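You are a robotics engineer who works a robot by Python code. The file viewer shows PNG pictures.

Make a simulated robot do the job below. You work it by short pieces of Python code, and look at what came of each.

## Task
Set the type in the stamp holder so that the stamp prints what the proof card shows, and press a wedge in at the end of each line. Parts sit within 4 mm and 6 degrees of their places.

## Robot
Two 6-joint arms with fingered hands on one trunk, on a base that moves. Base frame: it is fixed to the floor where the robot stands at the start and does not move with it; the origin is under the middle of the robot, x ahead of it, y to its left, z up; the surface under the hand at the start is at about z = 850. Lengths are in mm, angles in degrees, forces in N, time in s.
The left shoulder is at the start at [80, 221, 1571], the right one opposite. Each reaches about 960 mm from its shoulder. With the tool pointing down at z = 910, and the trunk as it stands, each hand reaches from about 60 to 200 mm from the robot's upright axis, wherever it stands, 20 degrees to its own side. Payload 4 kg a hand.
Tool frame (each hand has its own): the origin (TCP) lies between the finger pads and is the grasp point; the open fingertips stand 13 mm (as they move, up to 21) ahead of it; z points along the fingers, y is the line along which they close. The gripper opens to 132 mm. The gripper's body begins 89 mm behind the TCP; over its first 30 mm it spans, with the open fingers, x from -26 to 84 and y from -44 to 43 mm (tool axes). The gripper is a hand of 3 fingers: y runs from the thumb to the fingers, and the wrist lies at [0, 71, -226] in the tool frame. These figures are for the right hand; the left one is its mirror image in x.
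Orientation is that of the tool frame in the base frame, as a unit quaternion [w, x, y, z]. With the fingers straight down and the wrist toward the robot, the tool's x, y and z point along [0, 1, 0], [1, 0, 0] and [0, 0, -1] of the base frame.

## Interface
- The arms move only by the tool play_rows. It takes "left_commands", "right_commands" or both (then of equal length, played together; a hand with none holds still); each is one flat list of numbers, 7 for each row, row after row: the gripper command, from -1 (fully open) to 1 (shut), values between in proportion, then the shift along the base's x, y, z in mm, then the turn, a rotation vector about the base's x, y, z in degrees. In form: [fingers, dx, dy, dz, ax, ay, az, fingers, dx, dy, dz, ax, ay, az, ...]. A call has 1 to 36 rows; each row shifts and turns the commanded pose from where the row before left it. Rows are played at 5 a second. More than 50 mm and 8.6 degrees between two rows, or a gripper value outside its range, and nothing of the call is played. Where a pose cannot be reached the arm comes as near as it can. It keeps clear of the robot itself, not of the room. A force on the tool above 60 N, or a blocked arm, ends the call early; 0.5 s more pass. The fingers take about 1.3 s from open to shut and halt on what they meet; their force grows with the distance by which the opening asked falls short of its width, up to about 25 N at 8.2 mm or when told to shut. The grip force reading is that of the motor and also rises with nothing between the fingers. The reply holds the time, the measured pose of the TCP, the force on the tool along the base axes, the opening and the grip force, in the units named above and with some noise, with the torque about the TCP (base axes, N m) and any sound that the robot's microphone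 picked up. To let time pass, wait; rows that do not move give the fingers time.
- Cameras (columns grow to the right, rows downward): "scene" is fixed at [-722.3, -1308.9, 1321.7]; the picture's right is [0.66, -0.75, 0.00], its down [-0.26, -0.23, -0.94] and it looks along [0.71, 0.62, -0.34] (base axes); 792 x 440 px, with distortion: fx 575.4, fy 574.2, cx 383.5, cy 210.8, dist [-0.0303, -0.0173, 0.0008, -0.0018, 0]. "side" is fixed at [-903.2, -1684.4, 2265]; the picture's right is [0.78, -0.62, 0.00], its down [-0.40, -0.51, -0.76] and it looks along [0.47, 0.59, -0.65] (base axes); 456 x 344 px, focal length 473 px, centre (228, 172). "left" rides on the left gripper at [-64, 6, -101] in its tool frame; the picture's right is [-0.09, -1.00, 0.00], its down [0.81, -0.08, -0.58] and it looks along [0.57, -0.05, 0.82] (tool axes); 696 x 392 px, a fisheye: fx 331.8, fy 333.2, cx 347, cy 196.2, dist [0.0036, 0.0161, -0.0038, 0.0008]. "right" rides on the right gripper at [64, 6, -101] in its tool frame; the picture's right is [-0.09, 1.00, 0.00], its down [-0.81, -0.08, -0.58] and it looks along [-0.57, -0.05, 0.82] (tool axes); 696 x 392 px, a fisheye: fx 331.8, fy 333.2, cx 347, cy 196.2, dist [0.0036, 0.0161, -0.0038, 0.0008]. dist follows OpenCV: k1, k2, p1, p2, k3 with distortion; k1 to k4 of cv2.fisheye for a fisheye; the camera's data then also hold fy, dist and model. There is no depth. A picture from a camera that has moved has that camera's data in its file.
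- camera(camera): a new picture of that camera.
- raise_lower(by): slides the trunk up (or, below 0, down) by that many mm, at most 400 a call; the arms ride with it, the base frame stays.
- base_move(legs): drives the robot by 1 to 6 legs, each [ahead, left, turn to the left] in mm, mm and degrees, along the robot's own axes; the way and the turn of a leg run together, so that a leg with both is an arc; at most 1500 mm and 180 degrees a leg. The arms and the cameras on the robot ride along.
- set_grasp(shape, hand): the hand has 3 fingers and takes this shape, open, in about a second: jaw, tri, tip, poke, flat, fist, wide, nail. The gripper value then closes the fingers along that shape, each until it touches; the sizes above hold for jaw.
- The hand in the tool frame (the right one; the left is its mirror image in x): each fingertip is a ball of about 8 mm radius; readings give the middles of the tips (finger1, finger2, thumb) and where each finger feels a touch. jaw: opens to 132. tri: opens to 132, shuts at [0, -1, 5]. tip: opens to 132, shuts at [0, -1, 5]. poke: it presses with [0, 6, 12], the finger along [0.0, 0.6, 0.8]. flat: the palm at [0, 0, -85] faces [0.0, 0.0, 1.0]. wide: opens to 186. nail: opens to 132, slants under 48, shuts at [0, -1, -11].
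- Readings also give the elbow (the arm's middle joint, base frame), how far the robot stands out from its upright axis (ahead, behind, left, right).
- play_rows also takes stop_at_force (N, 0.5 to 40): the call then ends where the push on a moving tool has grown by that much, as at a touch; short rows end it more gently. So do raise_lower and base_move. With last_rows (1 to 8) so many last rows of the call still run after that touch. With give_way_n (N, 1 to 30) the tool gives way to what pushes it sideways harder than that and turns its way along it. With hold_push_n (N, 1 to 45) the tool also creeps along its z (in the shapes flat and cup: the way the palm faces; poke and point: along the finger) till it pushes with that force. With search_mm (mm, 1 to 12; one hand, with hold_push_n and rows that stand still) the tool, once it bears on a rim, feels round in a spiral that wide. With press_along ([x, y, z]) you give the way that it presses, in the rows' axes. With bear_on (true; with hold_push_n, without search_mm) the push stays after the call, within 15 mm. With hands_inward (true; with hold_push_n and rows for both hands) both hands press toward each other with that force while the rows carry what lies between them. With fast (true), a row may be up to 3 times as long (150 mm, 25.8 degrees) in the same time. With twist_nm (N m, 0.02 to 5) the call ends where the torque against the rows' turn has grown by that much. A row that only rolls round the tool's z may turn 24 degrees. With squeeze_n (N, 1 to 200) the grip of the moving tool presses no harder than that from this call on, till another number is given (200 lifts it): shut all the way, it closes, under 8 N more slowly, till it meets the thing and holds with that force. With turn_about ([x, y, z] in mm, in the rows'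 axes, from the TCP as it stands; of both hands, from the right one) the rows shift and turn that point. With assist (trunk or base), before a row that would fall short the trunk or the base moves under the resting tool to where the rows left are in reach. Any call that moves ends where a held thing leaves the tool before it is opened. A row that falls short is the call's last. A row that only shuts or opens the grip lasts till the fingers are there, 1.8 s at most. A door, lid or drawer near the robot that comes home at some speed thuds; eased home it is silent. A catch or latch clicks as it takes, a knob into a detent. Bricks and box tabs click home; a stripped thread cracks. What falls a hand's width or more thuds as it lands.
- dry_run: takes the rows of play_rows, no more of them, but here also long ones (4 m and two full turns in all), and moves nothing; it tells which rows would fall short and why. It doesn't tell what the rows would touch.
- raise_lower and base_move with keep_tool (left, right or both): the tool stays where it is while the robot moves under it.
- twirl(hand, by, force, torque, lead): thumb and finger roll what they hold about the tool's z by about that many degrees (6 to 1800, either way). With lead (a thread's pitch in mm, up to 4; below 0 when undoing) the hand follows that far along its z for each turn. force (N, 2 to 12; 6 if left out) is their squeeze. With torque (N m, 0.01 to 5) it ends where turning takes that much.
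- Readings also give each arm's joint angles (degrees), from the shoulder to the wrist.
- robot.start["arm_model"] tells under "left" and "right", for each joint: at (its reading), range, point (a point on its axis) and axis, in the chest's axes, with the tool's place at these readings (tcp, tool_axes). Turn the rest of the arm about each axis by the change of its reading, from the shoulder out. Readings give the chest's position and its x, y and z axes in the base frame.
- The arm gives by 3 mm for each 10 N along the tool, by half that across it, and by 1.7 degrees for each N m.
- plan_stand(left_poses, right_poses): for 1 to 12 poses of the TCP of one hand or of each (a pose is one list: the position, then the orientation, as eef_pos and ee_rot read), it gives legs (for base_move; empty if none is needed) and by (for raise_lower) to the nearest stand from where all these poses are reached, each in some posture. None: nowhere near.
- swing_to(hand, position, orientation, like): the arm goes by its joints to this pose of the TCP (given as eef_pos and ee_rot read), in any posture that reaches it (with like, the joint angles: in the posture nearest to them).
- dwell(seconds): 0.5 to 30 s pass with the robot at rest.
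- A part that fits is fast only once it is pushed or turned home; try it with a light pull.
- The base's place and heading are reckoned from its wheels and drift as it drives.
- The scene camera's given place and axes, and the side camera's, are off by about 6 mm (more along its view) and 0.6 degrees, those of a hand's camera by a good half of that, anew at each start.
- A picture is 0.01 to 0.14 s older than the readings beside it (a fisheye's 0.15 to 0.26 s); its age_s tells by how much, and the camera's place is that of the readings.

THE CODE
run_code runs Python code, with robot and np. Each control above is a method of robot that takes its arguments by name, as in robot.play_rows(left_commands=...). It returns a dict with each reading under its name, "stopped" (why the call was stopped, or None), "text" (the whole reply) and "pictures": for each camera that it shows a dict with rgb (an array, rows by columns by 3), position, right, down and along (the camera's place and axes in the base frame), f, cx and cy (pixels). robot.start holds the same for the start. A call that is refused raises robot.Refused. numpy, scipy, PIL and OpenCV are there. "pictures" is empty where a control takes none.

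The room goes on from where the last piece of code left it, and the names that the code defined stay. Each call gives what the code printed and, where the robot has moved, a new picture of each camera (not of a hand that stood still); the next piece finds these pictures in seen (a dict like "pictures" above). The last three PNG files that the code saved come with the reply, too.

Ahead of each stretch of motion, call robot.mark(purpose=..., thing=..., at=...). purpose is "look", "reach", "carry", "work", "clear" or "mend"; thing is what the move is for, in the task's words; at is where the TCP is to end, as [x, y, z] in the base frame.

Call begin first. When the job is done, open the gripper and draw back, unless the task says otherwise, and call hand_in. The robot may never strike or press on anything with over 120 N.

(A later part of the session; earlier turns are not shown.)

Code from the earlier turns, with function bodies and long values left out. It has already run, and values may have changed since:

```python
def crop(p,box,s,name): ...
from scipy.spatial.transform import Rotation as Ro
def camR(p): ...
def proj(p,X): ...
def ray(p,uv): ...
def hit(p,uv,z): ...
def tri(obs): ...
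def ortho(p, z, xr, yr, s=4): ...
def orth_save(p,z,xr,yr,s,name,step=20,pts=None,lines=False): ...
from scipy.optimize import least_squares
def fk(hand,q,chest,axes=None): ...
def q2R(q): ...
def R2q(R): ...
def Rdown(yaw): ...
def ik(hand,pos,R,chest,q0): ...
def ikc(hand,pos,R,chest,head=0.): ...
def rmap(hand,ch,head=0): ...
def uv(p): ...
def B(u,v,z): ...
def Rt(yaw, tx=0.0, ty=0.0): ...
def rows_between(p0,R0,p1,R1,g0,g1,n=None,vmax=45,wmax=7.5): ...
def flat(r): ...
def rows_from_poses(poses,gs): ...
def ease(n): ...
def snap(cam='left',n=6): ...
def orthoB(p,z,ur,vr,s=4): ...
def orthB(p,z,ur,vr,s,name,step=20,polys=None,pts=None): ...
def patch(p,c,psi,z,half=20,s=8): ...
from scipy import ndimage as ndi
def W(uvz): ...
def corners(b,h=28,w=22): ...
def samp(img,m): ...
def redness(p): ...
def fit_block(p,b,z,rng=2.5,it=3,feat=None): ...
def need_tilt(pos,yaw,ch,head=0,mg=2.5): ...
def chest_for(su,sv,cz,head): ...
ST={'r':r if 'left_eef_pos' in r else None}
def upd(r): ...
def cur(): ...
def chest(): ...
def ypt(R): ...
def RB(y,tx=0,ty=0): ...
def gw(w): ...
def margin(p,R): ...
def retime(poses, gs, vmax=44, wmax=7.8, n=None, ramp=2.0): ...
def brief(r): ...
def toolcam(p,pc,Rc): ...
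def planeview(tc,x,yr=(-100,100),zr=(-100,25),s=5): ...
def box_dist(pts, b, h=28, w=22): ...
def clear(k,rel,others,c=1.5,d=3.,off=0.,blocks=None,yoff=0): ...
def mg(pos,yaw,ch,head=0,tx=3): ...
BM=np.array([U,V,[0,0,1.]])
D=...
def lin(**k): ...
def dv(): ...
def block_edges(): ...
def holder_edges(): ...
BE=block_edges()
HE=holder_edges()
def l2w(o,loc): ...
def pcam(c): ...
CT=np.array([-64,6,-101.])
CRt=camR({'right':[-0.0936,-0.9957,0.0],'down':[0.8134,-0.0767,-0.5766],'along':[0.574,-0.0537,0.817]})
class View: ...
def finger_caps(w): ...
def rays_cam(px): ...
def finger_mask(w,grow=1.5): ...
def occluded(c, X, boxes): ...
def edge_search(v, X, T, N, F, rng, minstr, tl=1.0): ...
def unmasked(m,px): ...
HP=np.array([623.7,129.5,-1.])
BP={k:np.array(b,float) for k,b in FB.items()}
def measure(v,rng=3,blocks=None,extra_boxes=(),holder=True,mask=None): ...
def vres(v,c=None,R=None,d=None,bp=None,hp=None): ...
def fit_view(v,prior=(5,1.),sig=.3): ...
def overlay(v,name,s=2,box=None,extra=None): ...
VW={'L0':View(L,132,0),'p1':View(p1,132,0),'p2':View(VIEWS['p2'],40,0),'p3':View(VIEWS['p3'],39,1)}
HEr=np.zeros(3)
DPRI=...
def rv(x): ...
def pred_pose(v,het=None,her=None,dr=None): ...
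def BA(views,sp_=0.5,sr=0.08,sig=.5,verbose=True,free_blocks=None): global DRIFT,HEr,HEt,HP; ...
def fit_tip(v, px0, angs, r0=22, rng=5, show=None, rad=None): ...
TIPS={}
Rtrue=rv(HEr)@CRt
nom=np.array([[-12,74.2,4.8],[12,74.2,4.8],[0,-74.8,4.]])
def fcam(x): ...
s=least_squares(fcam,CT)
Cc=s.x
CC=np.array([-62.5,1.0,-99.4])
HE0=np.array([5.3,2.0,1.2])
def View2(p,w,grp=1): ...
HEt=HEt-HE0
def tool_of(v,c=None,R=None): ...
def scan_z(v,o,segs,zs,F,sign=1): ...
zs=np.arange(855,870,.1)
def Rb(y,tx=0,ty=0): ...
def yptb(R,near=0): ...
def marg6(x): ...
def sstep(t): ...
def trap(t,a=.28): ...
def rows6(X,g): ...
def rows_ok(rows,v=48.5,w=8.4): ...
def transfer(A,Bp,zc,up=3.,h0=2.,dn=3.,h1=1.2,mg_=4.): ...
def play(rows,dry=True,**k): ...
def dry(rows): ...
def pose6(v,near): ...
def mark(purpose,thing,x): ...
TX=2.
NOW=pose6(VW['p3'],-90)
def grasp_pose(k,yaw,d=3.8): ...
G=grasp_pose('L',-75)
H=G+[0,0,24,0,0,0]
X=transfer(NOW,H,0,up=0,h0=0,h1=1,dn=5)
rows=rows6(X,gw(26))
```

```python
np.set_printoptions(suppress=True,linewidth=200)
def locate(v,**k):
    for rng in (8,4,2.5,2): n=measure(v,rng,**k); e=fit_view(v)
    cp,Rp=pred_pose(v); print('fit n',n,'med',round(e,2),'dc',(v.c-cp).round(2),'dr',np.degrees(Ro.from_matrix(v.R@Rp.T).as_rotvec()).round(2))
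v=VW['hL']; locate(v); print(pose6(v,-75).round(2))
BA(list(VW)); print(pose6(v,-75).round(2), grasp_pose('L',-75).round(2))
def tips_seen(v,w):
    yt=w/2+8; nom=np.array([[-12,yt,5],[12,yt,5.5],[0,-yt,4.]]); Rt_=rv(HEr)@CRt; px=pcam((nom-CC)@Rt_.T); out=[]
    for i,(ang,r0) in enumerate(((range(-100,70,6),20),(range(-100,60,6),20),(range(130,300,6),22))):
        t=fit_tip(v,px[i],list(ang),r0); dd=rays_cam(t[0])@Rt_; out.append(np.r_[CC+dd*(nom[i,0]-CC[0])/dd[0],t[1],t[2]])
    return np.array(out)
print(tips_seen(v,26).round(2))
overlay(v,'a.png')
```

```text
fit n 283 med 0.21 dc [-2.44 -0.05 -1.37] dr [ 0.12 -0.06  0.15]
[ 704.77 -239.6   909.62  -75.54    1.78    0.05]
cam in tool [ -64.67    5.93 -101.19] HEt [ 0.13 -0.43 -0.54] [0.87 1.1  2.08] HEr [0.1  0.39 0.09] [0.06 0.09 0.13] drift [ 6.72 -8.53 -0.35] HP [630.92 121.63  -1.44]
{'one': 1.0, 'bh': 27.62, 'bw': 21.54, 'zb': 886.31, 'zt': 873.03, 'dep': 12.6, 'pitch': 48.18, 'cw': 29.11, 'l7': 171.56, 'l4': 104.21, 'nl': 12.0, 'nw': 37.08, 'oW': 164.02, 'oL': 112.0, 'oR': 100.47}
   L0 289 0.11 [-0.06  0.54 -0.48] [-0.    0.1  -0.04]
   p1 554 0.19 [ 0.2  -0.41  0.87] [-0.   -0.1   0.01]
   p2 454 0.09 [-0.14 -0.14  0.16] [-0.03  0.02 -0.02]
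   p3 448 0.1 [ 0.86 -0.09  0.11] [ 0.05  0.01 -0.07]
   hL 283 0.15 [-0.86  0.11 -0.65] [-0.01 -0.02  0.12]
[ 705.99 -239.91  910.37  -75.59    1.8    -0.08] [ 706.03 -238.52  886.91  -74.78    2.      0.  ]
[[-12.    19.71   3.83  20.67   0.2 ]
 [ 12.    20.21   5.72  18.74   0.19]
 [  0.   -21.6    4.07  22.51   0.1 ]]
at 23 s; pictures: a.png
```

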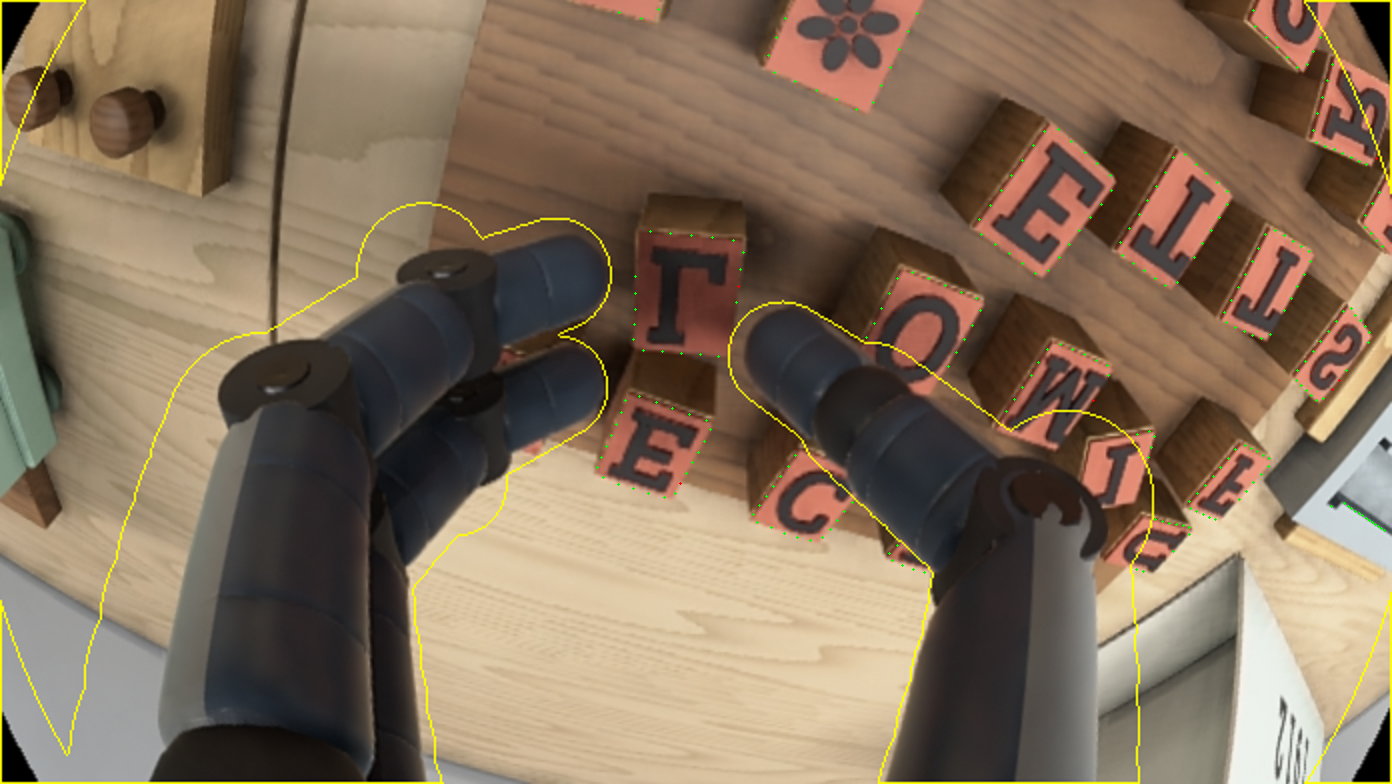

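```python
BA(list(VW),sp_=1.2,sr=.15)
NOW=pose6(VW['hL'],-75); G=grasp_pose('L',-75); G[:3]+=Rb(*G[3:])@[0,.5,0]; print(NOW.round(2),G.round(2))
def descend(A,G,fr=(.35,.78,1.),lat=(.85,1,1)):
    X=[A.copy()]
    for f,l in zip(fr,lat):
        x=A+(G-A)*l; x[2]=A[2]+(G[2]-A[2])*f; X.append(x)
    return np.array(X)
rows=rows6(descend(NOW,G),gw(26))+[[gw(26),0,0,0,0,0,0],[1,0,0,0,0,0,0]]
mark('reach','type L',G); play(rows,squeeze_n=8); print(ST['r']['text'])
VW['gL']=View2(snap()[0],21); v=VW['gL']; locate(v,blocks=[k for k in BP if k!='L']); print(pose6(v,-75).round(2)); print(tips_seen(v,21).round(2))
crop(v.p,(220,70,480,270),4,'a.png')
```

```text
cam in tool [ -64.94    5.91 -101.87] HEt [ 0.18 -0.25 -1.24] [1.39 1.67 2.78] HEr [0.07 0.41 0.06] [0.1  0.16 0.22] drift [ 6.7  -8.33 -0.37] HP [630.96 122.75  -1.49]
{'one': 1.0, 'bh': 27.72, 'bw': 21.62, 'zb': 886.14, 'zt': 872.47, 'dep': 12.6, 'pitch': 48.39, 'cw': 29.24, 'l7': 171.69, 'l4': 104.03, 'nl': 12.0, 'nw': 37.24, 'oW': 164.03, 'oL': 112.0, 'oR': 100.6}
   L0 289 0.11 [-0.07  0.66 -0.29] [ 0.02  0.19 -0.02]
   p1 554 0.19 [ 0.22 -0.61  1.13] [-0.01 -0.19 -0.01]
   p2 454 0.1 [-0.13 -0.08  0.12] [-0.03  0.02 -0.  ]
   p3 448 0.1 [0.91 0.17 0.08] [ 0.02  0.01 -0.07]
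   hL 283 0.16 [-0.85 -0.06 -1.  ] [-0.   -0.01  0.12]
[ 705.75 -240.11  910.71  -75.6     1.81   -0.07] [ 706.16 -239.22  886.76  -74.83    2.      0.  ]
t 25.4 stop None uvz [ 707.2 -238.7  884.5] ypt [-74.78   2.21   0.11] F [ 0.8  1.1 -0.1] w 20.2 gf 7.9 tips [[-11.4, 16.3, 4.7], [12.5, 16.4, 5.0], [0.8, -18.6, 3.0]] q [16.9, -14.4, 0.0, 96.5, -36.9, -90.1, -76.7]
   | left_touch: [[-10.5, 10.8, 5.2], [11.6, 11.1, 5.2], [0.1, -11.3, 4.8]]
time: 25.4
left_eef_pos: [745.5, 37.1, 884.5]
left_ee_rot: [0.018, 0.949, 0.315, 0.007]
left_contact_force: [0.3, 1.3, -0.1]
left_mean force: [0.11, 0.02, -0.14]
left_moment: [-0.02, 0.02, 0.05]
left_grip_width: 20.2
left_grasp_force: 7.9
left_shape: tip
left_fingertips: [[-11.4, 16.3, 4.7], [12.5, 16.4, 5.0], [0.8, -18.6, 3.0]]
left_touch: [[-10.5, 10.8, 5.2], [11.6, 11.1, 5.2], [0.1, -11.3, 4.8]]
left_joint angles: [16.9, -14.4, 0.0, 96.5, -36.9, -90.1, -76.7]
left_elbow: [483.4, -159.2, 1200.6]
right_eef_pos: [800.2, -919.6, 1080.2]
right_ee_rot: [0.406, 0.878, 0.229, 0.107]
right_contact_force: [-0.7, 0.3, 0.3]
right_mean force: [0.11, 0.12, -0.16]
right_moment: [0.02, 0.01, -0.01]
right_grip_width: 132.0
right_grasp_force: 0.0
right_shape: jaw
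right_fingertips: [[11.8, 74.0, 4.2], [-12.6, 73.6, 4.7], [-0.1, -74.8, 3.8]]
right_joint angles: [70.0, -15.0, 0.0, 125.2, 0.2, -100.4, 0.1]
right_elbow: [572.7, -515.3, 1198.5]
left joints allow a turn about the tool's z of: [80.0, -50.0]
trunk travel left (down, up): [-823.0, 17.0]
robot x, y, heading: [490.3, -365.9, 9.3]
stands out: [399.0, 290.0, 417.0, 662.0]
chest position: [490.7, -366.6, 1570.1]
chest axes: [[0.9871, 0.16, -0.0008], [-0.16, 0.9871, 0.0002], [0.0008, 0.0, 1.0]]
fit n 211 med 0.2 dc [-0.09 -0.68 -1.72] dr [0.08 0.01 0.05]
[ 706.8  -239.37  885.13  -74.69    2.22   -0.01]
[[-12.   -17.2  -13.29 891.94   0.  ]
 [ 12.    18.18   5.97  18.07   0.9 ]
 [  0.   -45.08   7.56  84.5    0.4 ]]
at 25 s; pictures: scene, left, side, a.png
```

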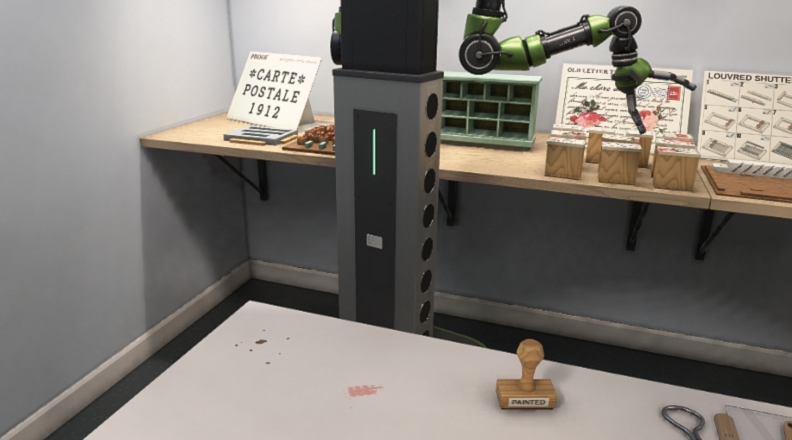

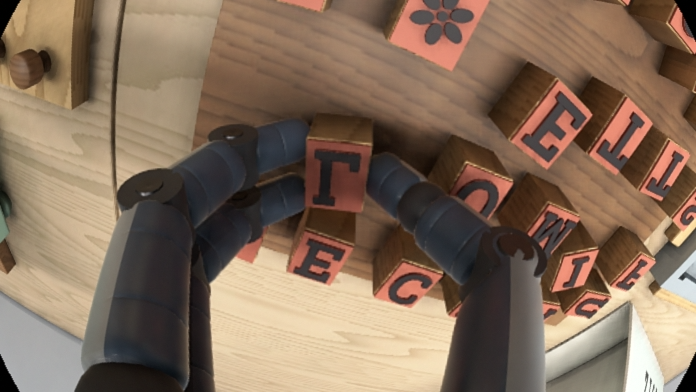

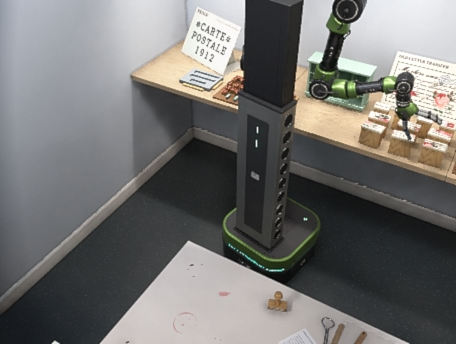

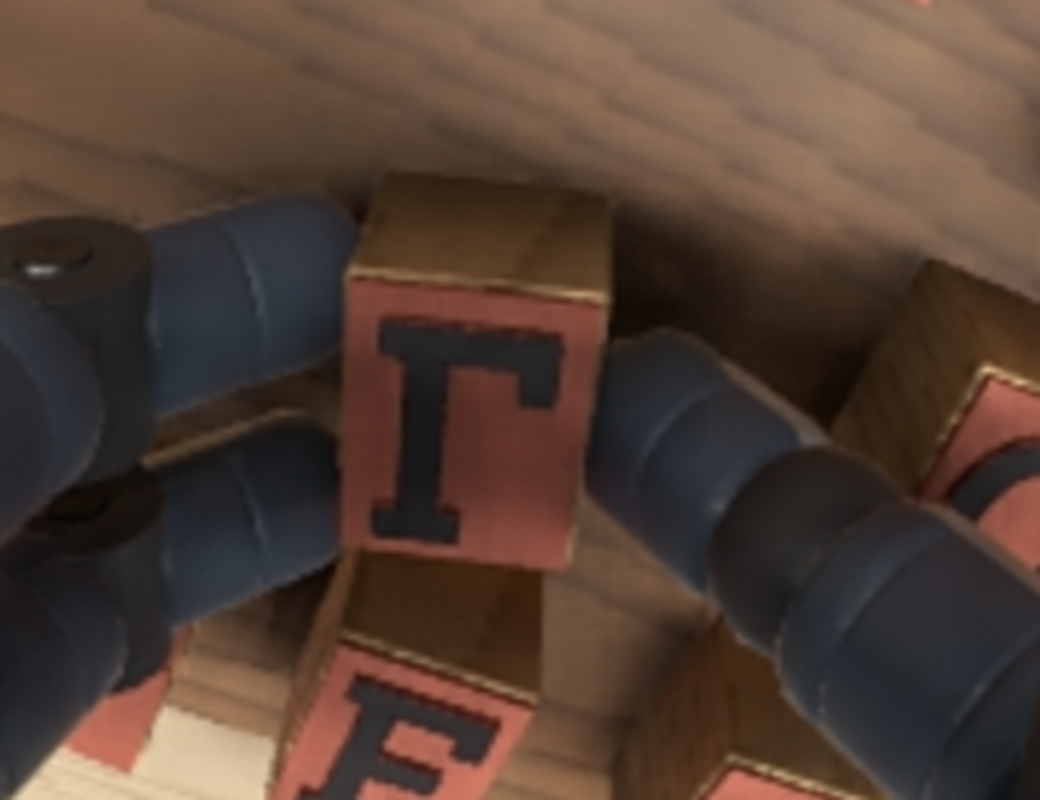

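```python
BH=24.8
class Held: pass
def fit_held(v,rel,body=False,init=None,tprior=1.5,show=None):
    # returns top centre and rotation of the block in the bench frame. rel = tool yaw - block yaw
    tp,tR=tool_of(v)
    if init is None:
        Rb0=tR@Rb(rel,TX).T; c0=tp+tR@np.array([0,0,0.])
    else: c0=tp+tR@init[0]; Rb0=tR@init[1]
    c,R=c0.copy(),Rb0.copy(); h,w=D['bh']/2,D['bw']/2
    cs=np.array([[h,w,0],[h,-w,0],[-h,-w,0],[-h,w,0]]); ns=[(1,0,0),(0,-1,0),(-1,0,0),(0,1,0)]
    rb=v.f[...,0]-v.f[...,2]
    for rng in (7,4,2,1.5):
        LX=[];PX=[];NN=[];WT=[]
        for k in range(4):
            a,b=cs[k],cs[(k+1)%4]; t=np.linspace(.08,.92,14)[:,None]; loc=a*(1-t)+b*t; T=np.tile((b-a)/np.linalg.norm(b-a),(14,1)); N=np.tile(ns[k],(14,1))
            px,n,st,ok,_=edge_search(v,loc@R.T+c,T@R.T,N@R.T,v.red,rng,3.5,tl=.8)
            LX.append(loc[ok]);PX.append(px[ok]);NN.append(n[ok]);WT.append(np.ones(ok.sum()))
        if body and rng<5:
            cl=R.T@(v.c-c); k=int(np.argmax([np.dot(n_,cl) for n_ in ns])); wc=cs*[14/h,11/w,0]; a,b=wc[k],wc[(k+1)%4]; dz=np.array([0,0,-BH]); e=(b-a)/np.linalg.norm(b-a)
            for A_,B_,N_ in ((a+dz,b+dz,(0,0,-1)),(a+dz*.55,a+dz,-e),(b+dz*.55,b+dz,e)):
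                t=np.linspace(.1,.9,10)[:,None]; loc=A_*(1-t)+B_*t; T=np.tile((B_-A_)/np.linalg.norm(B_-A_),(10,1)); N=np.tile(N_,(10,1))
                px,n,st,ok,_=edge_search(v,loc@R.T+c,T@R.T,N@R.T,rb,rng+1,3,tl=.8)
                ok&=np.nan_to_num(samp(rb,px+3*n),nan=99)<14
                LX.append(loc[ok]);PX.append(px[ok]);NN.append(n[ok]);WT.append(np.full(ok.sum(),.7))
        LX,PX,NN,WT=map(np.concatenate,(LX,PX,NN,WT))
        def f(x):
            Rn=rv(x[3:])@R; e=((v.pr(LX@Rn.T+c+x[:3])-PX)*NN).sum(1)*WT/.5
            return np.r_[e,(c+x[:3]-c0)/2.,np.degrees(Ro.from_matrix(Rn@Rb0.T).as_rotvec())/[tprior,tprior,3]]
        s=least_squares(f,np.zeros(6),loss='soft_l1'); c=c+s.x[:3]; R=rv(s.x[3:])@R
    hd=Held(); hd.c,hd.R=c,R; hd.tc=tR.T@(c-tp); hd.tR=tR.T@R; hd.n=len(LX); hd.med=np.median(abs(s.fun[:len(LX)]))*.5; hd.px=PX
    hd.eul=Ro.from_matrix(R).as_euler('xyz',degrees=True)
    print('held: top',c.round(2),'rot xyz',hd.eul.round(2),'in tool',hd.tc.round(2),'n',hd.n,'med',round(hd.med,2))
    return hd
def wire(c,R,h=14,w=11,H=BH):
    q=np.array([[h,w,0],[h,-w,0],[-h,-w,0],[-h,w,0],[h,w,0]],float); o=[q@R.T+c,(q-[0,0,H])@R.T+c]
    return o+[np.array([o[0][i],o[1][i]]) for i in range(4)]
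hd=fit_held(v,-90); print(BP['L'],D['zb'])
def slot(line,i):
    # line 1..3, slot i from the left (1-based, may be fractional): holder-local centre
    l=D['l7'] if line<3 else D['l4']; return np.array([(2-line)*D['pitch'],l/2-22.4*(i-.5)])
def tool_for(hd,loc,zbot,tilt=(0,0),near=0):
    # tool pose that puts the block's bottom centre at holder-local loc, height zbot; tilt about holder (u,v) axes
    R=rv([0,0,HP[2]])@rv([tilt[0],tilt[1],0]); bot=l2w(HP,[loc[0],loc[1],zbot]); c=bot+R@[0,0,BH]
    tR=R@hd.tR.T; return np.r_[c-tR@hd.tc,yptb(tR,near)]
NOW=pose6(v,-75)
tl=slot(2,2)+[0,-2.0]
H=tool_for(hd,tl,D['zt']+7,near=-90); print(H.round(2))
X=transfer(NOW,H,D['zb']+42,up=3,h0=2.3,dn=3.5,h1=1.0); print(X.round(1))
rows=rows6(X,1)
if dry(rows):
    mark('carry','type L',H); play(rows)
    VW['iL']=View2(snap()[0],21)
```

```text
held: top [ 706.73 -239.52  885.42] rot xyz [ 0.02 -0.95 14.82] in tool [-0.1   0.14 -0.29] n 56 med 0.13
[ 706.02595666 -238.73555262   15.17477839] 886.1407389332918
[632.37 173.11 903.97 -90.97   2.23  -0.96]
[[ 706.8 -239.4  885.1  -74.7    2.2   -0. ]
 [ 706.8 -239.4  896.3  -74.7    2.2   -0. ]
 [ 706.8 -239.4  917.   -74.7    2.2   -0. ]
 [ 705.9 -234.5  928.1  -74.9    2.2   -0. ]
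 [ 701.7 -210.8  928.1  -75.8    2.2   -0.1]
 [ 694.3 -169.9  928.1  -77.4    2.2   -0.2]
 [ 686.4 -126.5  928.1  -79.1    2.2   -0.3]
 [ 678.6  -83.1  928.1  -80.9    2.2   -0.4]
 [ 670.8  -39.6  928.1  -82.6    2.2   -0.5]
 [ 662.9    3.8  928.1  -84.3    2.2   -0.6]
 [ 655.1   47.2  928.1  -86.     2.2   -0.7]
 [ 647.3   90.6  928.1  -87.7    2.2   -0.8]
 [ 639.5  133.6  926.8  -89.4    2.2   -0.9]
 [ 634.1  163.2  918.6  -90.6    2.2   -0.9]
 [ 632.4  173.1  908.8  -91.     2.2   -1. ]
 [ 632.4  173.1  904.   -91.     2.2   -1. ]]
t 29.3 stop None uvz [632.8 173.5 903.6] ypt [-90.86   2.15  -0.97] F [ 0.1 -1.2  0. ] w 20.2 gf 7.9 tips [[-11.4, 16.3, 4.7], [12.5, 16.4, 5.0], [0.8, -18.6, 3.0]] q [78.8, 15.8, 0.0, 65.8, -19.5, -47.8, -148.9]
   | left_touch: [[-10.8, 10.9, 5.1], [12.3, 10.9, 5.0], [-0.4, -10.4, 3.9]]
at 29 s; pictures: scene, left, side
```

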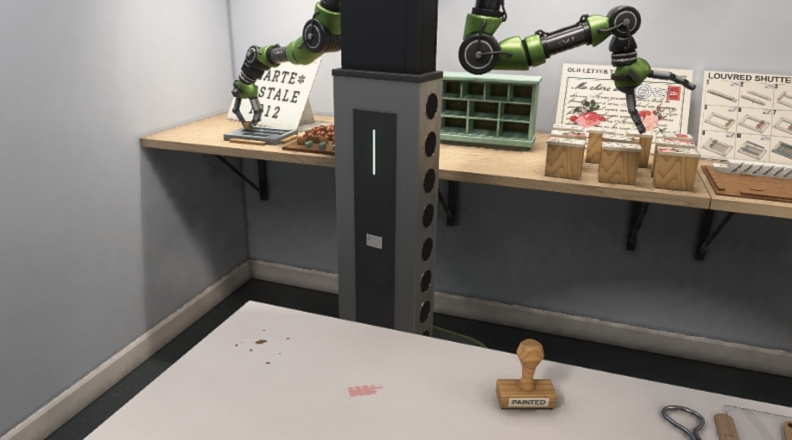

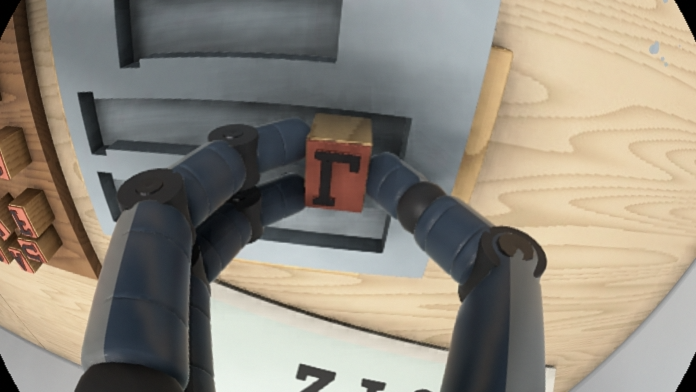

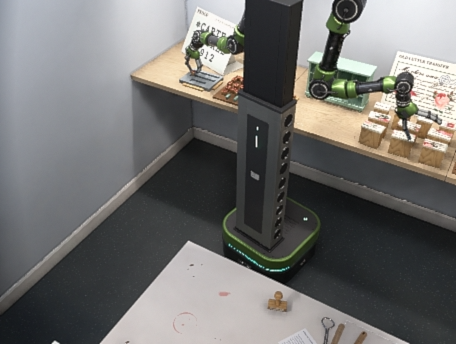

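```python
ONBOARD=[k for k in BP if k!='L']
VW['gL'].blocks=ONBOARD
def held_box(v,hd):
    tp,tR=tool_of(v); c=tp+tR@hd.tc; R=tR@hd.tR; yaw=np.degrees(np.arctan2(R[1,0],R[0,0])); m=c-R[:,2]*BH/2
    return ([m[0],m[1],yaw],(15.3,12.3),c[2]-BH-.5,c[2]+1.5)
v=VW['iL']
for rng in (9,5,3,2): n=measure(v,rng,blocks=[],extra_boxes=[held_box(v,hd)]); e=fit_view(v)
print(n,e,pose6(v,-90).round(2))
for it in range(2):
    BA(list(VW),sp_=1.2,sr=.15,verbose=it==1); measure(v,2,blocks=[],extra_boxes=[held_box(v,hd)])
hd=fit_held(v,-90,body=True,init=(hd.tc,hd.tR))
def w2l(o,X):
    c,s=np.cos(np.radians(o[2])),np.sin(np.radians(o[2])); d=np.asarray(X)[...,:2]-o[:2]
    return np.stack([c*d[...,0]+s*d[...,1],-s*d[...,0]+c*d[...,1],np.asarray(X)[...,2]],-1)
def report(hd,line):
    bot=w2l(HP,hd.c-hd.R[:,2]*BH); print('bottom: across',round(bot[0]-(2-line)*D['pitch'],2),'from left end',round((D['l7'] if line<3 else D['l4'])/2-bot[1],2),'above rim',round(bot[2]-D['zt'],2),'rot',(hd.eul-[0,0,HP[2]]).round(2))
report(hd,2)
overlay(v,'a.png',3,box=(40,0,520,300),extra=wire(hd.c,hd.R))
```

```text
94 0.1771960768103959 [632.46 179.98 904.39 -90.91   2.33  -1.5 ]
cam in tool [ -64.67    6.19 -101.05] HEt [-0.13 -0.53 -0.43] [1.34 1.64 2.65] HEr [0.11 0.37 0.15] [0.08 0.11 0.14] drift [ 6.66 -8.91 -0.38] HP [630.86 118.74  -1.41]
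{'one': 1.0, 'bh': 27.45, 'bw': 21.43, 'zb': 887.42, 'zt': 873.91, 'dep': 12.6, 'pitch': 47.99, 'cw': 28.95, 'l7': 168.76, 'l4': 101.84, 'nl': 12.0, 'nw': 36.88, 'oW': 164.01, 'oL': 112.0, 'oR': 99.01}
   L0 289 0.11 [-0.8   0.37 -0.57] [-0.01  0.14 -0.02]
   p1 554 0.2 [ 0.73 -0.23  1.44] [-0.01 -0.18 -0.02]
   p2 454 0.09 [ 0.09 -0.17  0.34] [-0.01  0.05 -0.01]
   p3 448 0.11 [ 1.09 -0.5   0.3 ] [ 0.04  0.05 -0.09]
   hL 283 0.15 [-0.84  0.13  0.18] [-0.04  0.01  0.11]
   gL 211 0.18 [-0.08 -0.5  -0.29] [0.02 0.03 0.04]
   iL 93 0.1 [-0.08  1.   -1.4 ] [ 0.02 -0.07 -0.  ]
held: top [632.11 174.65 905.16] rot xyz [ 0.27 -0.   -1.16] in tool [-0.6   0.06 -1.23] n 86 med 0.1
bottom: across -0.13 from left end 28.34 above rim 6.46 rot [ 0.27 -0.    0.25]
at 29 s; pictures: a.png
```

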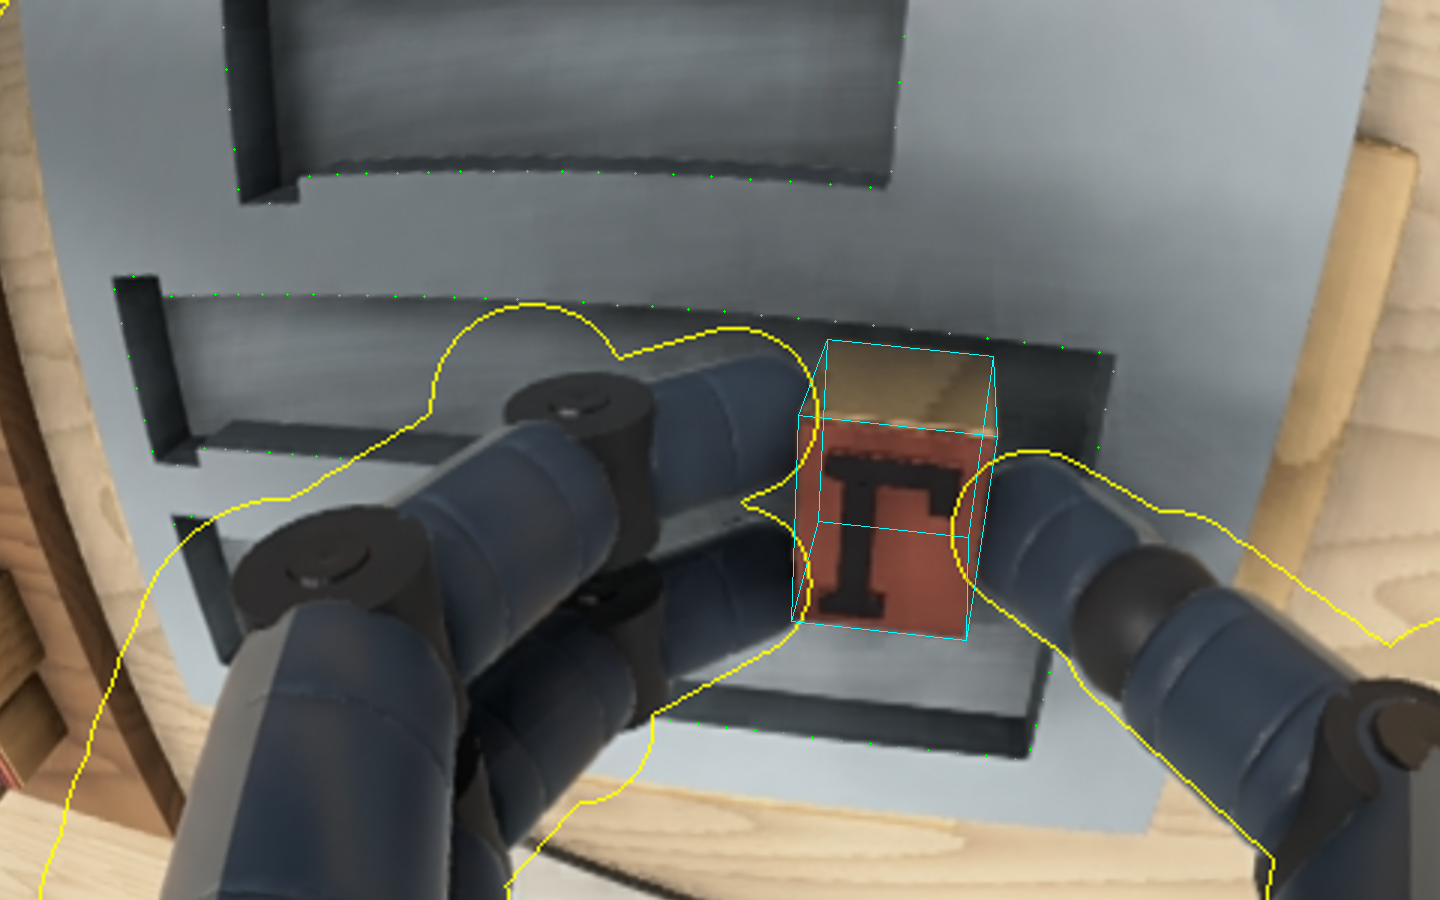

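```python
def measure(v,rng=3,blocks=None,extra_boxes=None,holder=True,mask=None):
    d=dv(); m=finger_mask(v.w) if mask is None else mask; out=[]
    if blocks is not None: v.blocks=list(blocks)
    if extra_boxes is not None: v.boxes=list(extra_boxes)
    blocks=list(BP0) if v.blocks is None else v.blocks; bx=getattr(v,'boxes',[])
    for k in blocks+(['H'] if holder else []):
        o=HP if k=='H' else BP[k]; As=[];Ts=[];Ns=[];kinds=[];tls=[]
        for a,b,nrm,kind in (HE if k=='H' else BE):
            ln=np.linalg.norm((b-a)@d); n_=max(1,int((ln-3)/(4 if k=='H' else 3.5)))
            for f in (np.linspace(2.5,ln-2.5,n_)/ln if n_>1 else [.5]):
                As.append(a+(b-a)*f); Ts.append((b-a)@d/ln); Ns.append([*nrm,0]); kinds.append(kind); tls.append(1.5 if ln>6 else .7)
        As=np.array(As); X=l2w(o,As@d); T=l2w([0,0,o[2]],np.array(Ts)); N=l2w([0,0,o[2]],np.array(Ns,float)); kinds=np.array(kinds); tls=np.array(tls)
        cz=(X-v.c)@v.R.T
        if (cz[:,2]<20).all(): continue
        if k=='H':
            px,n,st,ok,ppm=edge_search(v,X,T,N,v.blue,rng,2.5,tl=1.2)
            vis=((v.pr(X-[0,0,D['dep']])-v.pr(X))*n).sum(1)
            ok&=~((vis>-.5)&(vis<3.5))
            px2,n2,st2,ok2,_=edge_search(v,X,T,N,v.f[...,2]-v.f[...,0],rng,5,tl=1.2); o2=(kinds=='out')&(vis<-.5)
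            px[o2]=px2[o2]; ok[o2]=ok2[o2]
            ok&=ppm>.9; ok&=(tls>1)|(ppm>1.5)
            if bx: ok&=~occluded(v.c,X+N*1.2,bx)&~occluded(v.c,X-N*1.2,bx)
        else:
            px,n,st,ok,ppm=edge_search(v,X,T,N,v.red,rng,5)
            ok&=ppm>.7
            ok&=np.nan_to_num(samp(v.red,px-1.5*n))>38
            hb=[b for b in bx if b[3]>D['zb']+3]
            if hb: ok&=~occluded(v.c,X+N*.8,hb)
        ok&=unmasked(m,px+2*n)&unmasked(m,px-2*n)&(cz[:,2]>20)
        if ok.sum(): out.append((k,As[ok],px[ok],n[ok]))
    v.meas=out; return sum(len(a[1]) for a in out)
BP0=list(BP)
D['oL']=108; D['oW']=160; DPRI['oW']=(160,5); DPRI['oL']=(108,5); DPRI['pitch']=(48,2); DPRI['l7']=(169,4); DPRI['l4']=(102,4)
for rng in (7,4,2.5,2):
    for w_ in VW.values(): measure(w_,rng if w_ is v else min(rng,3))
    BA(list(VW),sp_=1.2,sr=.15,verbose=rng==2)
hd=fit_held(v,-90,body=True,init=(hd.tc,hd.tR)); report(hd,2)
def holder_wire():
    d=dv(); return [l2w(HP,np.array([(a+(b-a)*t)@d for t in np.linspace(0,1,20)])) for a,b,_,_ in HE]
overlay(v,'a.png',3,box=(40,0,520,300),extra=wire(hd.c,hd.R))
overlay(VW['L0'],'b.png',4,box=(500,140,696,370),extra=holder_wire())
```

```text
cam in tool [ -64.46    6.16 -100.9 ] HEt [-0.11 -0.45 -0.2 ] [1.34 1.64 2.65] HEr [0.11 0.37 0.15] [0.07 0.11 0.14] drift [ 6.79 -8.86 -0.38] HP [631.07 118.38  -1.39]
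{'one': 1.0, 'bh': 27.4, 'bw': 21.4, 'zb': 887.62, 'zt': 874.05, 'dep': 12.6, 'pitch': 47.94, 'cw': 28.91, 'l7': 168.51, 'l4': 101.71, 'nl': 12.11, 'nw': 36.79, 'oW': 159.88, 'oL': 110.81, 'oR': 98.79}
   L0 249 0.11 [-0.84  0.23 -0.67] [-0.02  0.12 -0.01]
   p1 472 0.22 [ 0.84 -0.11  1.33] [-0.02 -0.17 -0.02]
   p2 476 0.09 [ 0.03 -0.15  0.28] [-0.02  0.06 -0.01]
   p3 479 0.09 [ 1.08 -0.45  0.22] [ 0.06  0.06 -0.09]
   hL 292 0.13 [-0.85  0.33  0.27] [-0.05 -0.01  0.09]
   gL 222 0.16 [-0.1  -0.32 -0.14] [0.02 0.02 0.02]
   iL 224 0.13 [-0.06  0.58 -1.28] [ 0.04 -0.05  0.02]
held: top [632.3  174.21 905.26] rot xyz [ 0.24 -0.1  -1.14] in tool [-0.66  0.06 -1.35] n 86 med 0.1
bottom: across -0.08 from left end 28.3 above rim 6.41 rot [ 0.24 -0.1   0.25]
at 29 s; pictures: a.png, b.png
```

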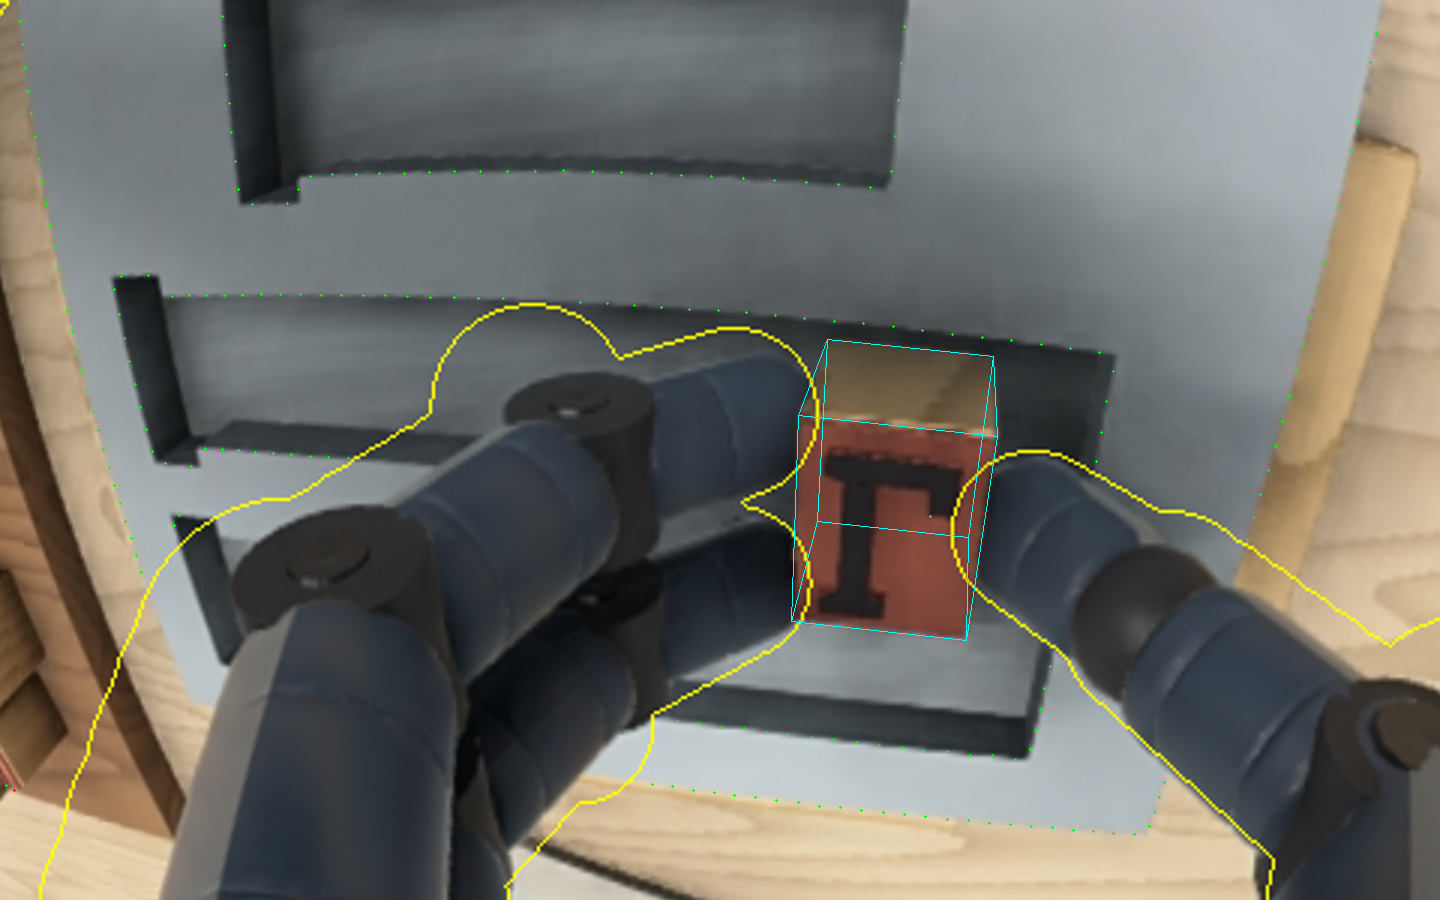

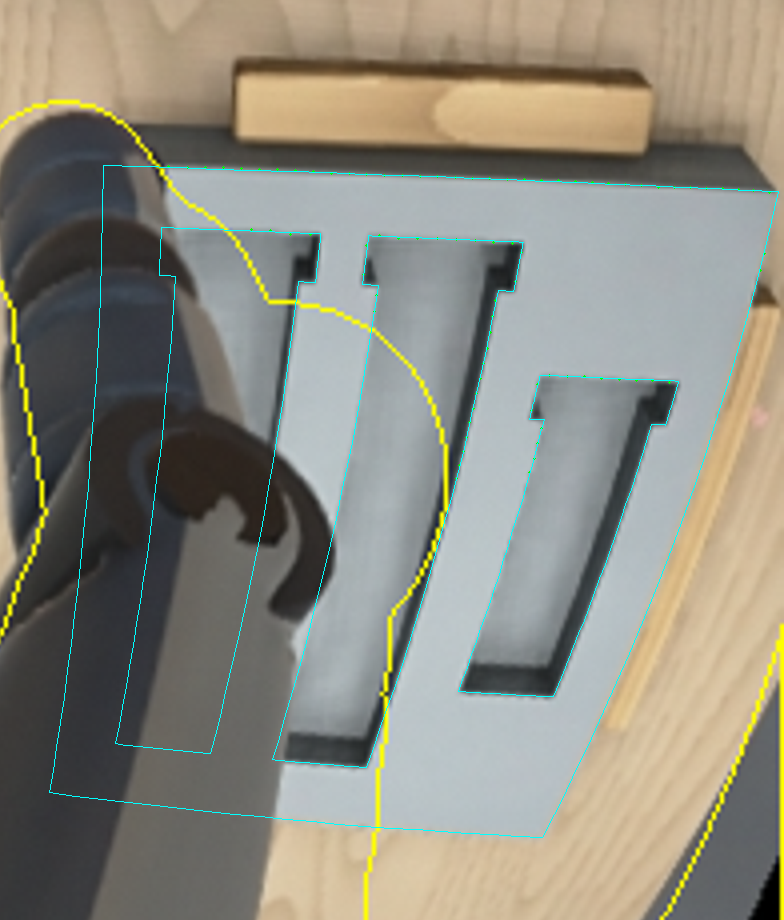

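```python
for k,val in dict(pitch=(48,.02),oW=(160,.05)).items(): DPRI[k]=val
BA(list(VW),sp_=1.2,sr=.15,verbose=False); hd=fit_held(v,-90,body=True,init=(hd.tc,hd.tR)); report(hd,2); print({k:round(float(a),2) for k,a in D.items()})
def loc_of(line,dist): return np.array([(2-line)*D['pitch'],(D['l7'] if line<3 else D['l4'])/2-dist])
def seat_depth(hd):
    dtip=5.0-hd.tc[2]; return min(D['dep']-.3,BH-(dtip+8)-.5)
def insertion(v,hd,line,d_in,d_end,near,s=1,al=6.,deep=None):
    NOW=pose6(v,near); deep=seat_depth(hd) if deep is None else deep
    h0=(hd.c-hd.R[:,2]*BH)[2]-D['zt']
    st=[(-.9,max(2.5,h0*.55),al*.55,0),(-1.0,1.5,al,0),(-.9,-.5,al,0),(.2,-1.0,al,0),(1.1,-1.6,al,0),(1.0,-3.5,al*.7,0),(.5,-6.5,al*.3,0),(.1,-deep+1,0,0)]
    if abs(d_end-d_in)>.3: st+=[(0,-deep+.5,0,.55),(0,-deep,0,1)]
    else: st+=[(0,-deep,0,1)]
    X=[NOW]+[tool_for(hd,loc_of(line,d_in+(d_end-d_in)*f)+[s*a,0],D['zt']+z,tilt=(0,s*t),near=near) for a,z,t,f in st]
    X[1][:2]=X[1][:2]*.85+NOW[:2]*.15 if np.linalg.norm(X[1][:2]-NOW[:2])>4 else X[1][:2]
    return np.array(X)
X=insertion(v,hd,2,35.3,35.3,-90); print(X.round(2))
rows=rows6(X,1)
if dry(rows):
    mark('carry','type L',X[-1]); play(rows,stop_at_force=8)
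    VW['sL']=View2(snap()[0],21); v=VW['sL']
    locate(v,blocks=[],extra_boxes=[held_box(v,hd)]); print(pose6(v,-90).round(2))
    h2=fit_held(v,-90,init=(hd.tc,hd.tR)); report(h2,2)
    overlay(v,'a.png',3,box=(140,20,520,300),extra=wire(h2.c,h2.R)[:1])
```

```text
held: top [632.2  174.46 905.21] rot xyz [ 0.24 -0.07 -1.14] in tool [-0.63  0.06 -1.31] n 86 med 0.1
bottom: across -0.14 from left end 28.33 above rim 6.5 rot [ 0.24 -0.07  0.25]
{'one': 1.0, 'bh': 27.42, 'bw': 21.41, 'zb': 887.5, 'zt': 873.91, 'dep': 12.6, 'pitch': 48.0, 'cw': 28.94, 'l7': 168.68, 'l4': 101.82, 'nl': 12.12, 'nw': 36.82, 'oW': 160.01, 'oL': 110.93, 'oR': 98.89}
[[632.81 174.46 903.89 -90.87   2.17  -1.02]
 [633.19 168.61 900.89 -90.98   2.39  -4.4 ]
 [634.26 167.55 898.7  -90.86   2.37  -7.1 ]
 [634.36 167.55 896.7  -90.86   2.37  -7.1 ]
 [635.46 167.52 896.2  -90.86   2.37  -7.1 ]
 [636.36 167.5  895.6  -90.86   2.37  -7.1 ]
 [635.52 167.52 893.78 -90.94   2.38  -5.3 ]
 [634.04 167.55 890.86 -91.04   2.4   -2.9 ]
 [632.91 167.58 888.4  -91.12   2.41  -1.1 ]
 [632.81 167.58 887.4  -91.12   2.41  -1.1 ]]
t 31.5 stop None uvz [634.2 165.8 888.3] ypt [-91.31   2.48  -1.14] F [0.2 0.2 0.8] w 20.2 gf 7.8 tips [[-11.4, 16.3, 4.7], [12.5, 16.4, 5.0], [0.8, -18.6, 3.0]] q [78.4, 15.5, 0.0, 63.4, -20.2, -45.5, -148.0]
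   | left_touch: [[-12.1, 11.0, 4.7], [11.9, 11.3, 5.5], [-1.0, -10.1, 4.0]]
fit n 176 med 0.09 dc [0.17 0.55 0.35] dr [-0.41 -0.13  0.03]
[633.19 167.15 889.12 -91.32   2.39  -1.6 ]
held: top [632.6 167.2 890.6] rot xyz [-0.39 -0.1  -1.45] in tool [-0.63  0.03 -1.47] n 56 med 0.09
bottom: across 0.45 from left end 35.85 above rim -8.1 rot [-0.39 -0.1  -0.05]
at 31 s; pictures: scene, left, side, a.png
```

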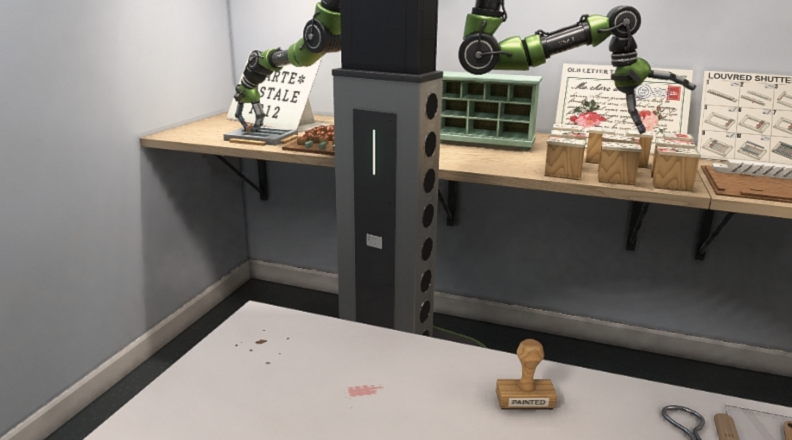

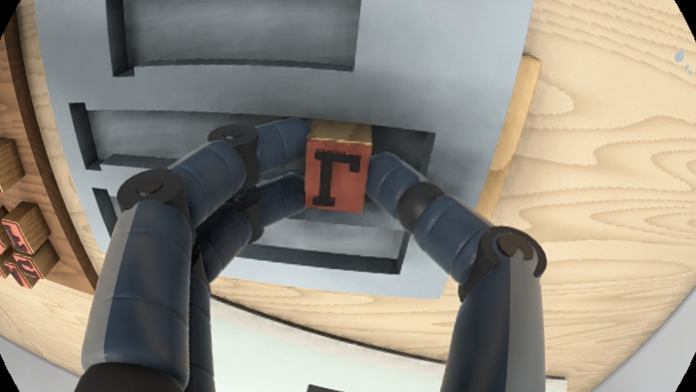

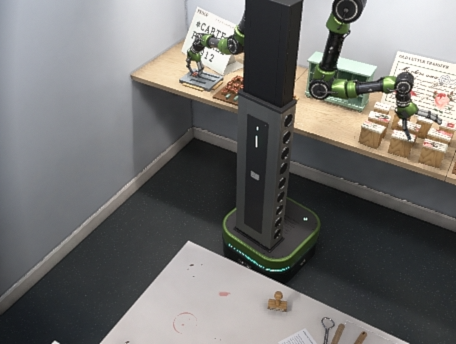

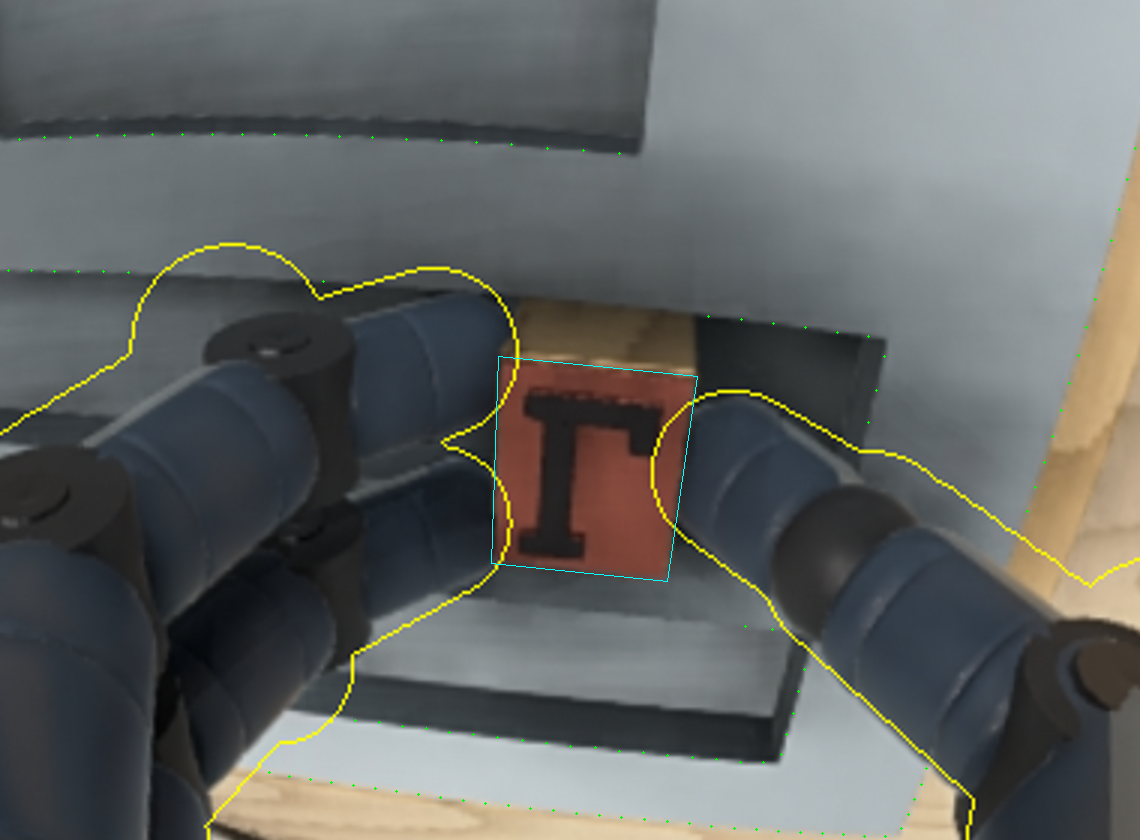

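```python
PLACED={}   # name -> (line, dist)
def release_rows(NOW,down,wopen):
    X=np.array([NOW,NOW-[0,0,down,0,0,0]]); rows=rows6(X,1) if down>.3 else []
    return rows+[[gw(wopen),0,0,0,0,0,0]],(X[-1] if down>.3 else NOW)
def grasp_pose(k,yaw,d=3.3):
    b=BP[k]; y=b[2]+90*round((yaw-b[2])/90); return np.array([b[0],b[1],D['zb']-d+4.9,y,TX,0])
def room(k,yaw,c=2.,yoff=0.):
    rel=int(90*round((yaw-BP[k][2])/90)); return [[(o,float(x)) for o,x in s] for s in clear(k,rel,ONBOARD,c=c,d=3.3,blocks=BP,yoff=yoff)]
print(room('O',-88))
NOW=pose6(v,-90)
rows,A=release_rows(NOW,2.4,26)
mark('carry','type L',A); play(rows)
PLACED['L']=(2,35.8)
H=grasp_pose('O',-88)+[0,0,23,0,0,0]
X=transfer(A,H,D['zb']+32,up=2.5,h0=1.6,dn=3,h1=.6); rows=rows6(X,gw(26)); print(X.round(1))
if dry(rows):
    mark('reach','type O',H); play(rows)
    v=VW['hO']=View2(snap()[0],26); locate(v,blocks=ONBOARD,holder=False); print(pose6(v,-88).round(2),H.round(2))
```

```text
[[], [('M', -1.3)]]
t 32.8 stop None uvz [632.3 167.8 887.2] ypt [-91.43   2.4   -0.89] F [0.7 1.5 4.6] w 24.3 gf 0.0 tips [[-12.7, 19.3, 4.4], [12.3, 18.0, 4.5], [0.1, -21.2, 3.6]] q [78.5, 15.7, 0.0, 63.0, -20.1, -45.2, -147.9]
   | left_touch: [[-15.9, 18.9, 13.6], [14.6, 16.0, 12.5], -]
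[[ 633.2  167.2  886.7  -91.3    2.4   -1.6]
 [ 633.2  167.2  898.3  -91.3    2.4   -1.6]
 [ 633.5  165.4  916.1  -91.3    2.4   -1.6]
 [ 636.9  146.3  919.5  -91.2    2.4   -1.5]
 [ 644.1  106.3  919.5  -90.8    2.3   -1.3]
 [ 652.4   59.5  919.5  -90.5    2.3   -1.1]
 [ 660.8   12.7  919.5  -90.1    2.2   -0.9]
 [ 669.1  -34.1  919.5  -89.7    2.2   -0.7]
 [ 677.5  -80.9  919.5  -89.3    2.1   -0.5]
 [ 685.9 -127.7  919.5  -89.     2.1   -0.3]
 [ 693.  -167.7  917.6  -88.7    2.    -0.1]
 [ 696.4 -186.9  914.   -88.5    2.    -0. ]
 [ 696.7 -188.6  912.1  -88.5    2.     0. ]]
t 36.6 stop None uvz [ 695.3 -188.9  910.9] ypt [-88.31   2.14   0.73] F [-0.3  0.4 -0.3] w 25.5 gf 0.1 tips [[-12.0, 20.9, 4.8], [12.1, 21.2, 4.8], [-0.1, -21.4, 4.0]] q [28.1, -18.3, 0.0, 104.0, -37.4, -77.3, -98.2]
fit n 218 med 0.21 dc [ 0.79 -0.26  0.64] dr [ 0.02 -0.01  0.02]
[ 695.32 -188.78  912.41  -88.42    2.2     0.58] [ 696.73 -188.57  912.1   -88.49    2.      0.  ]
at 37 s; pictures: scene, left, side
```

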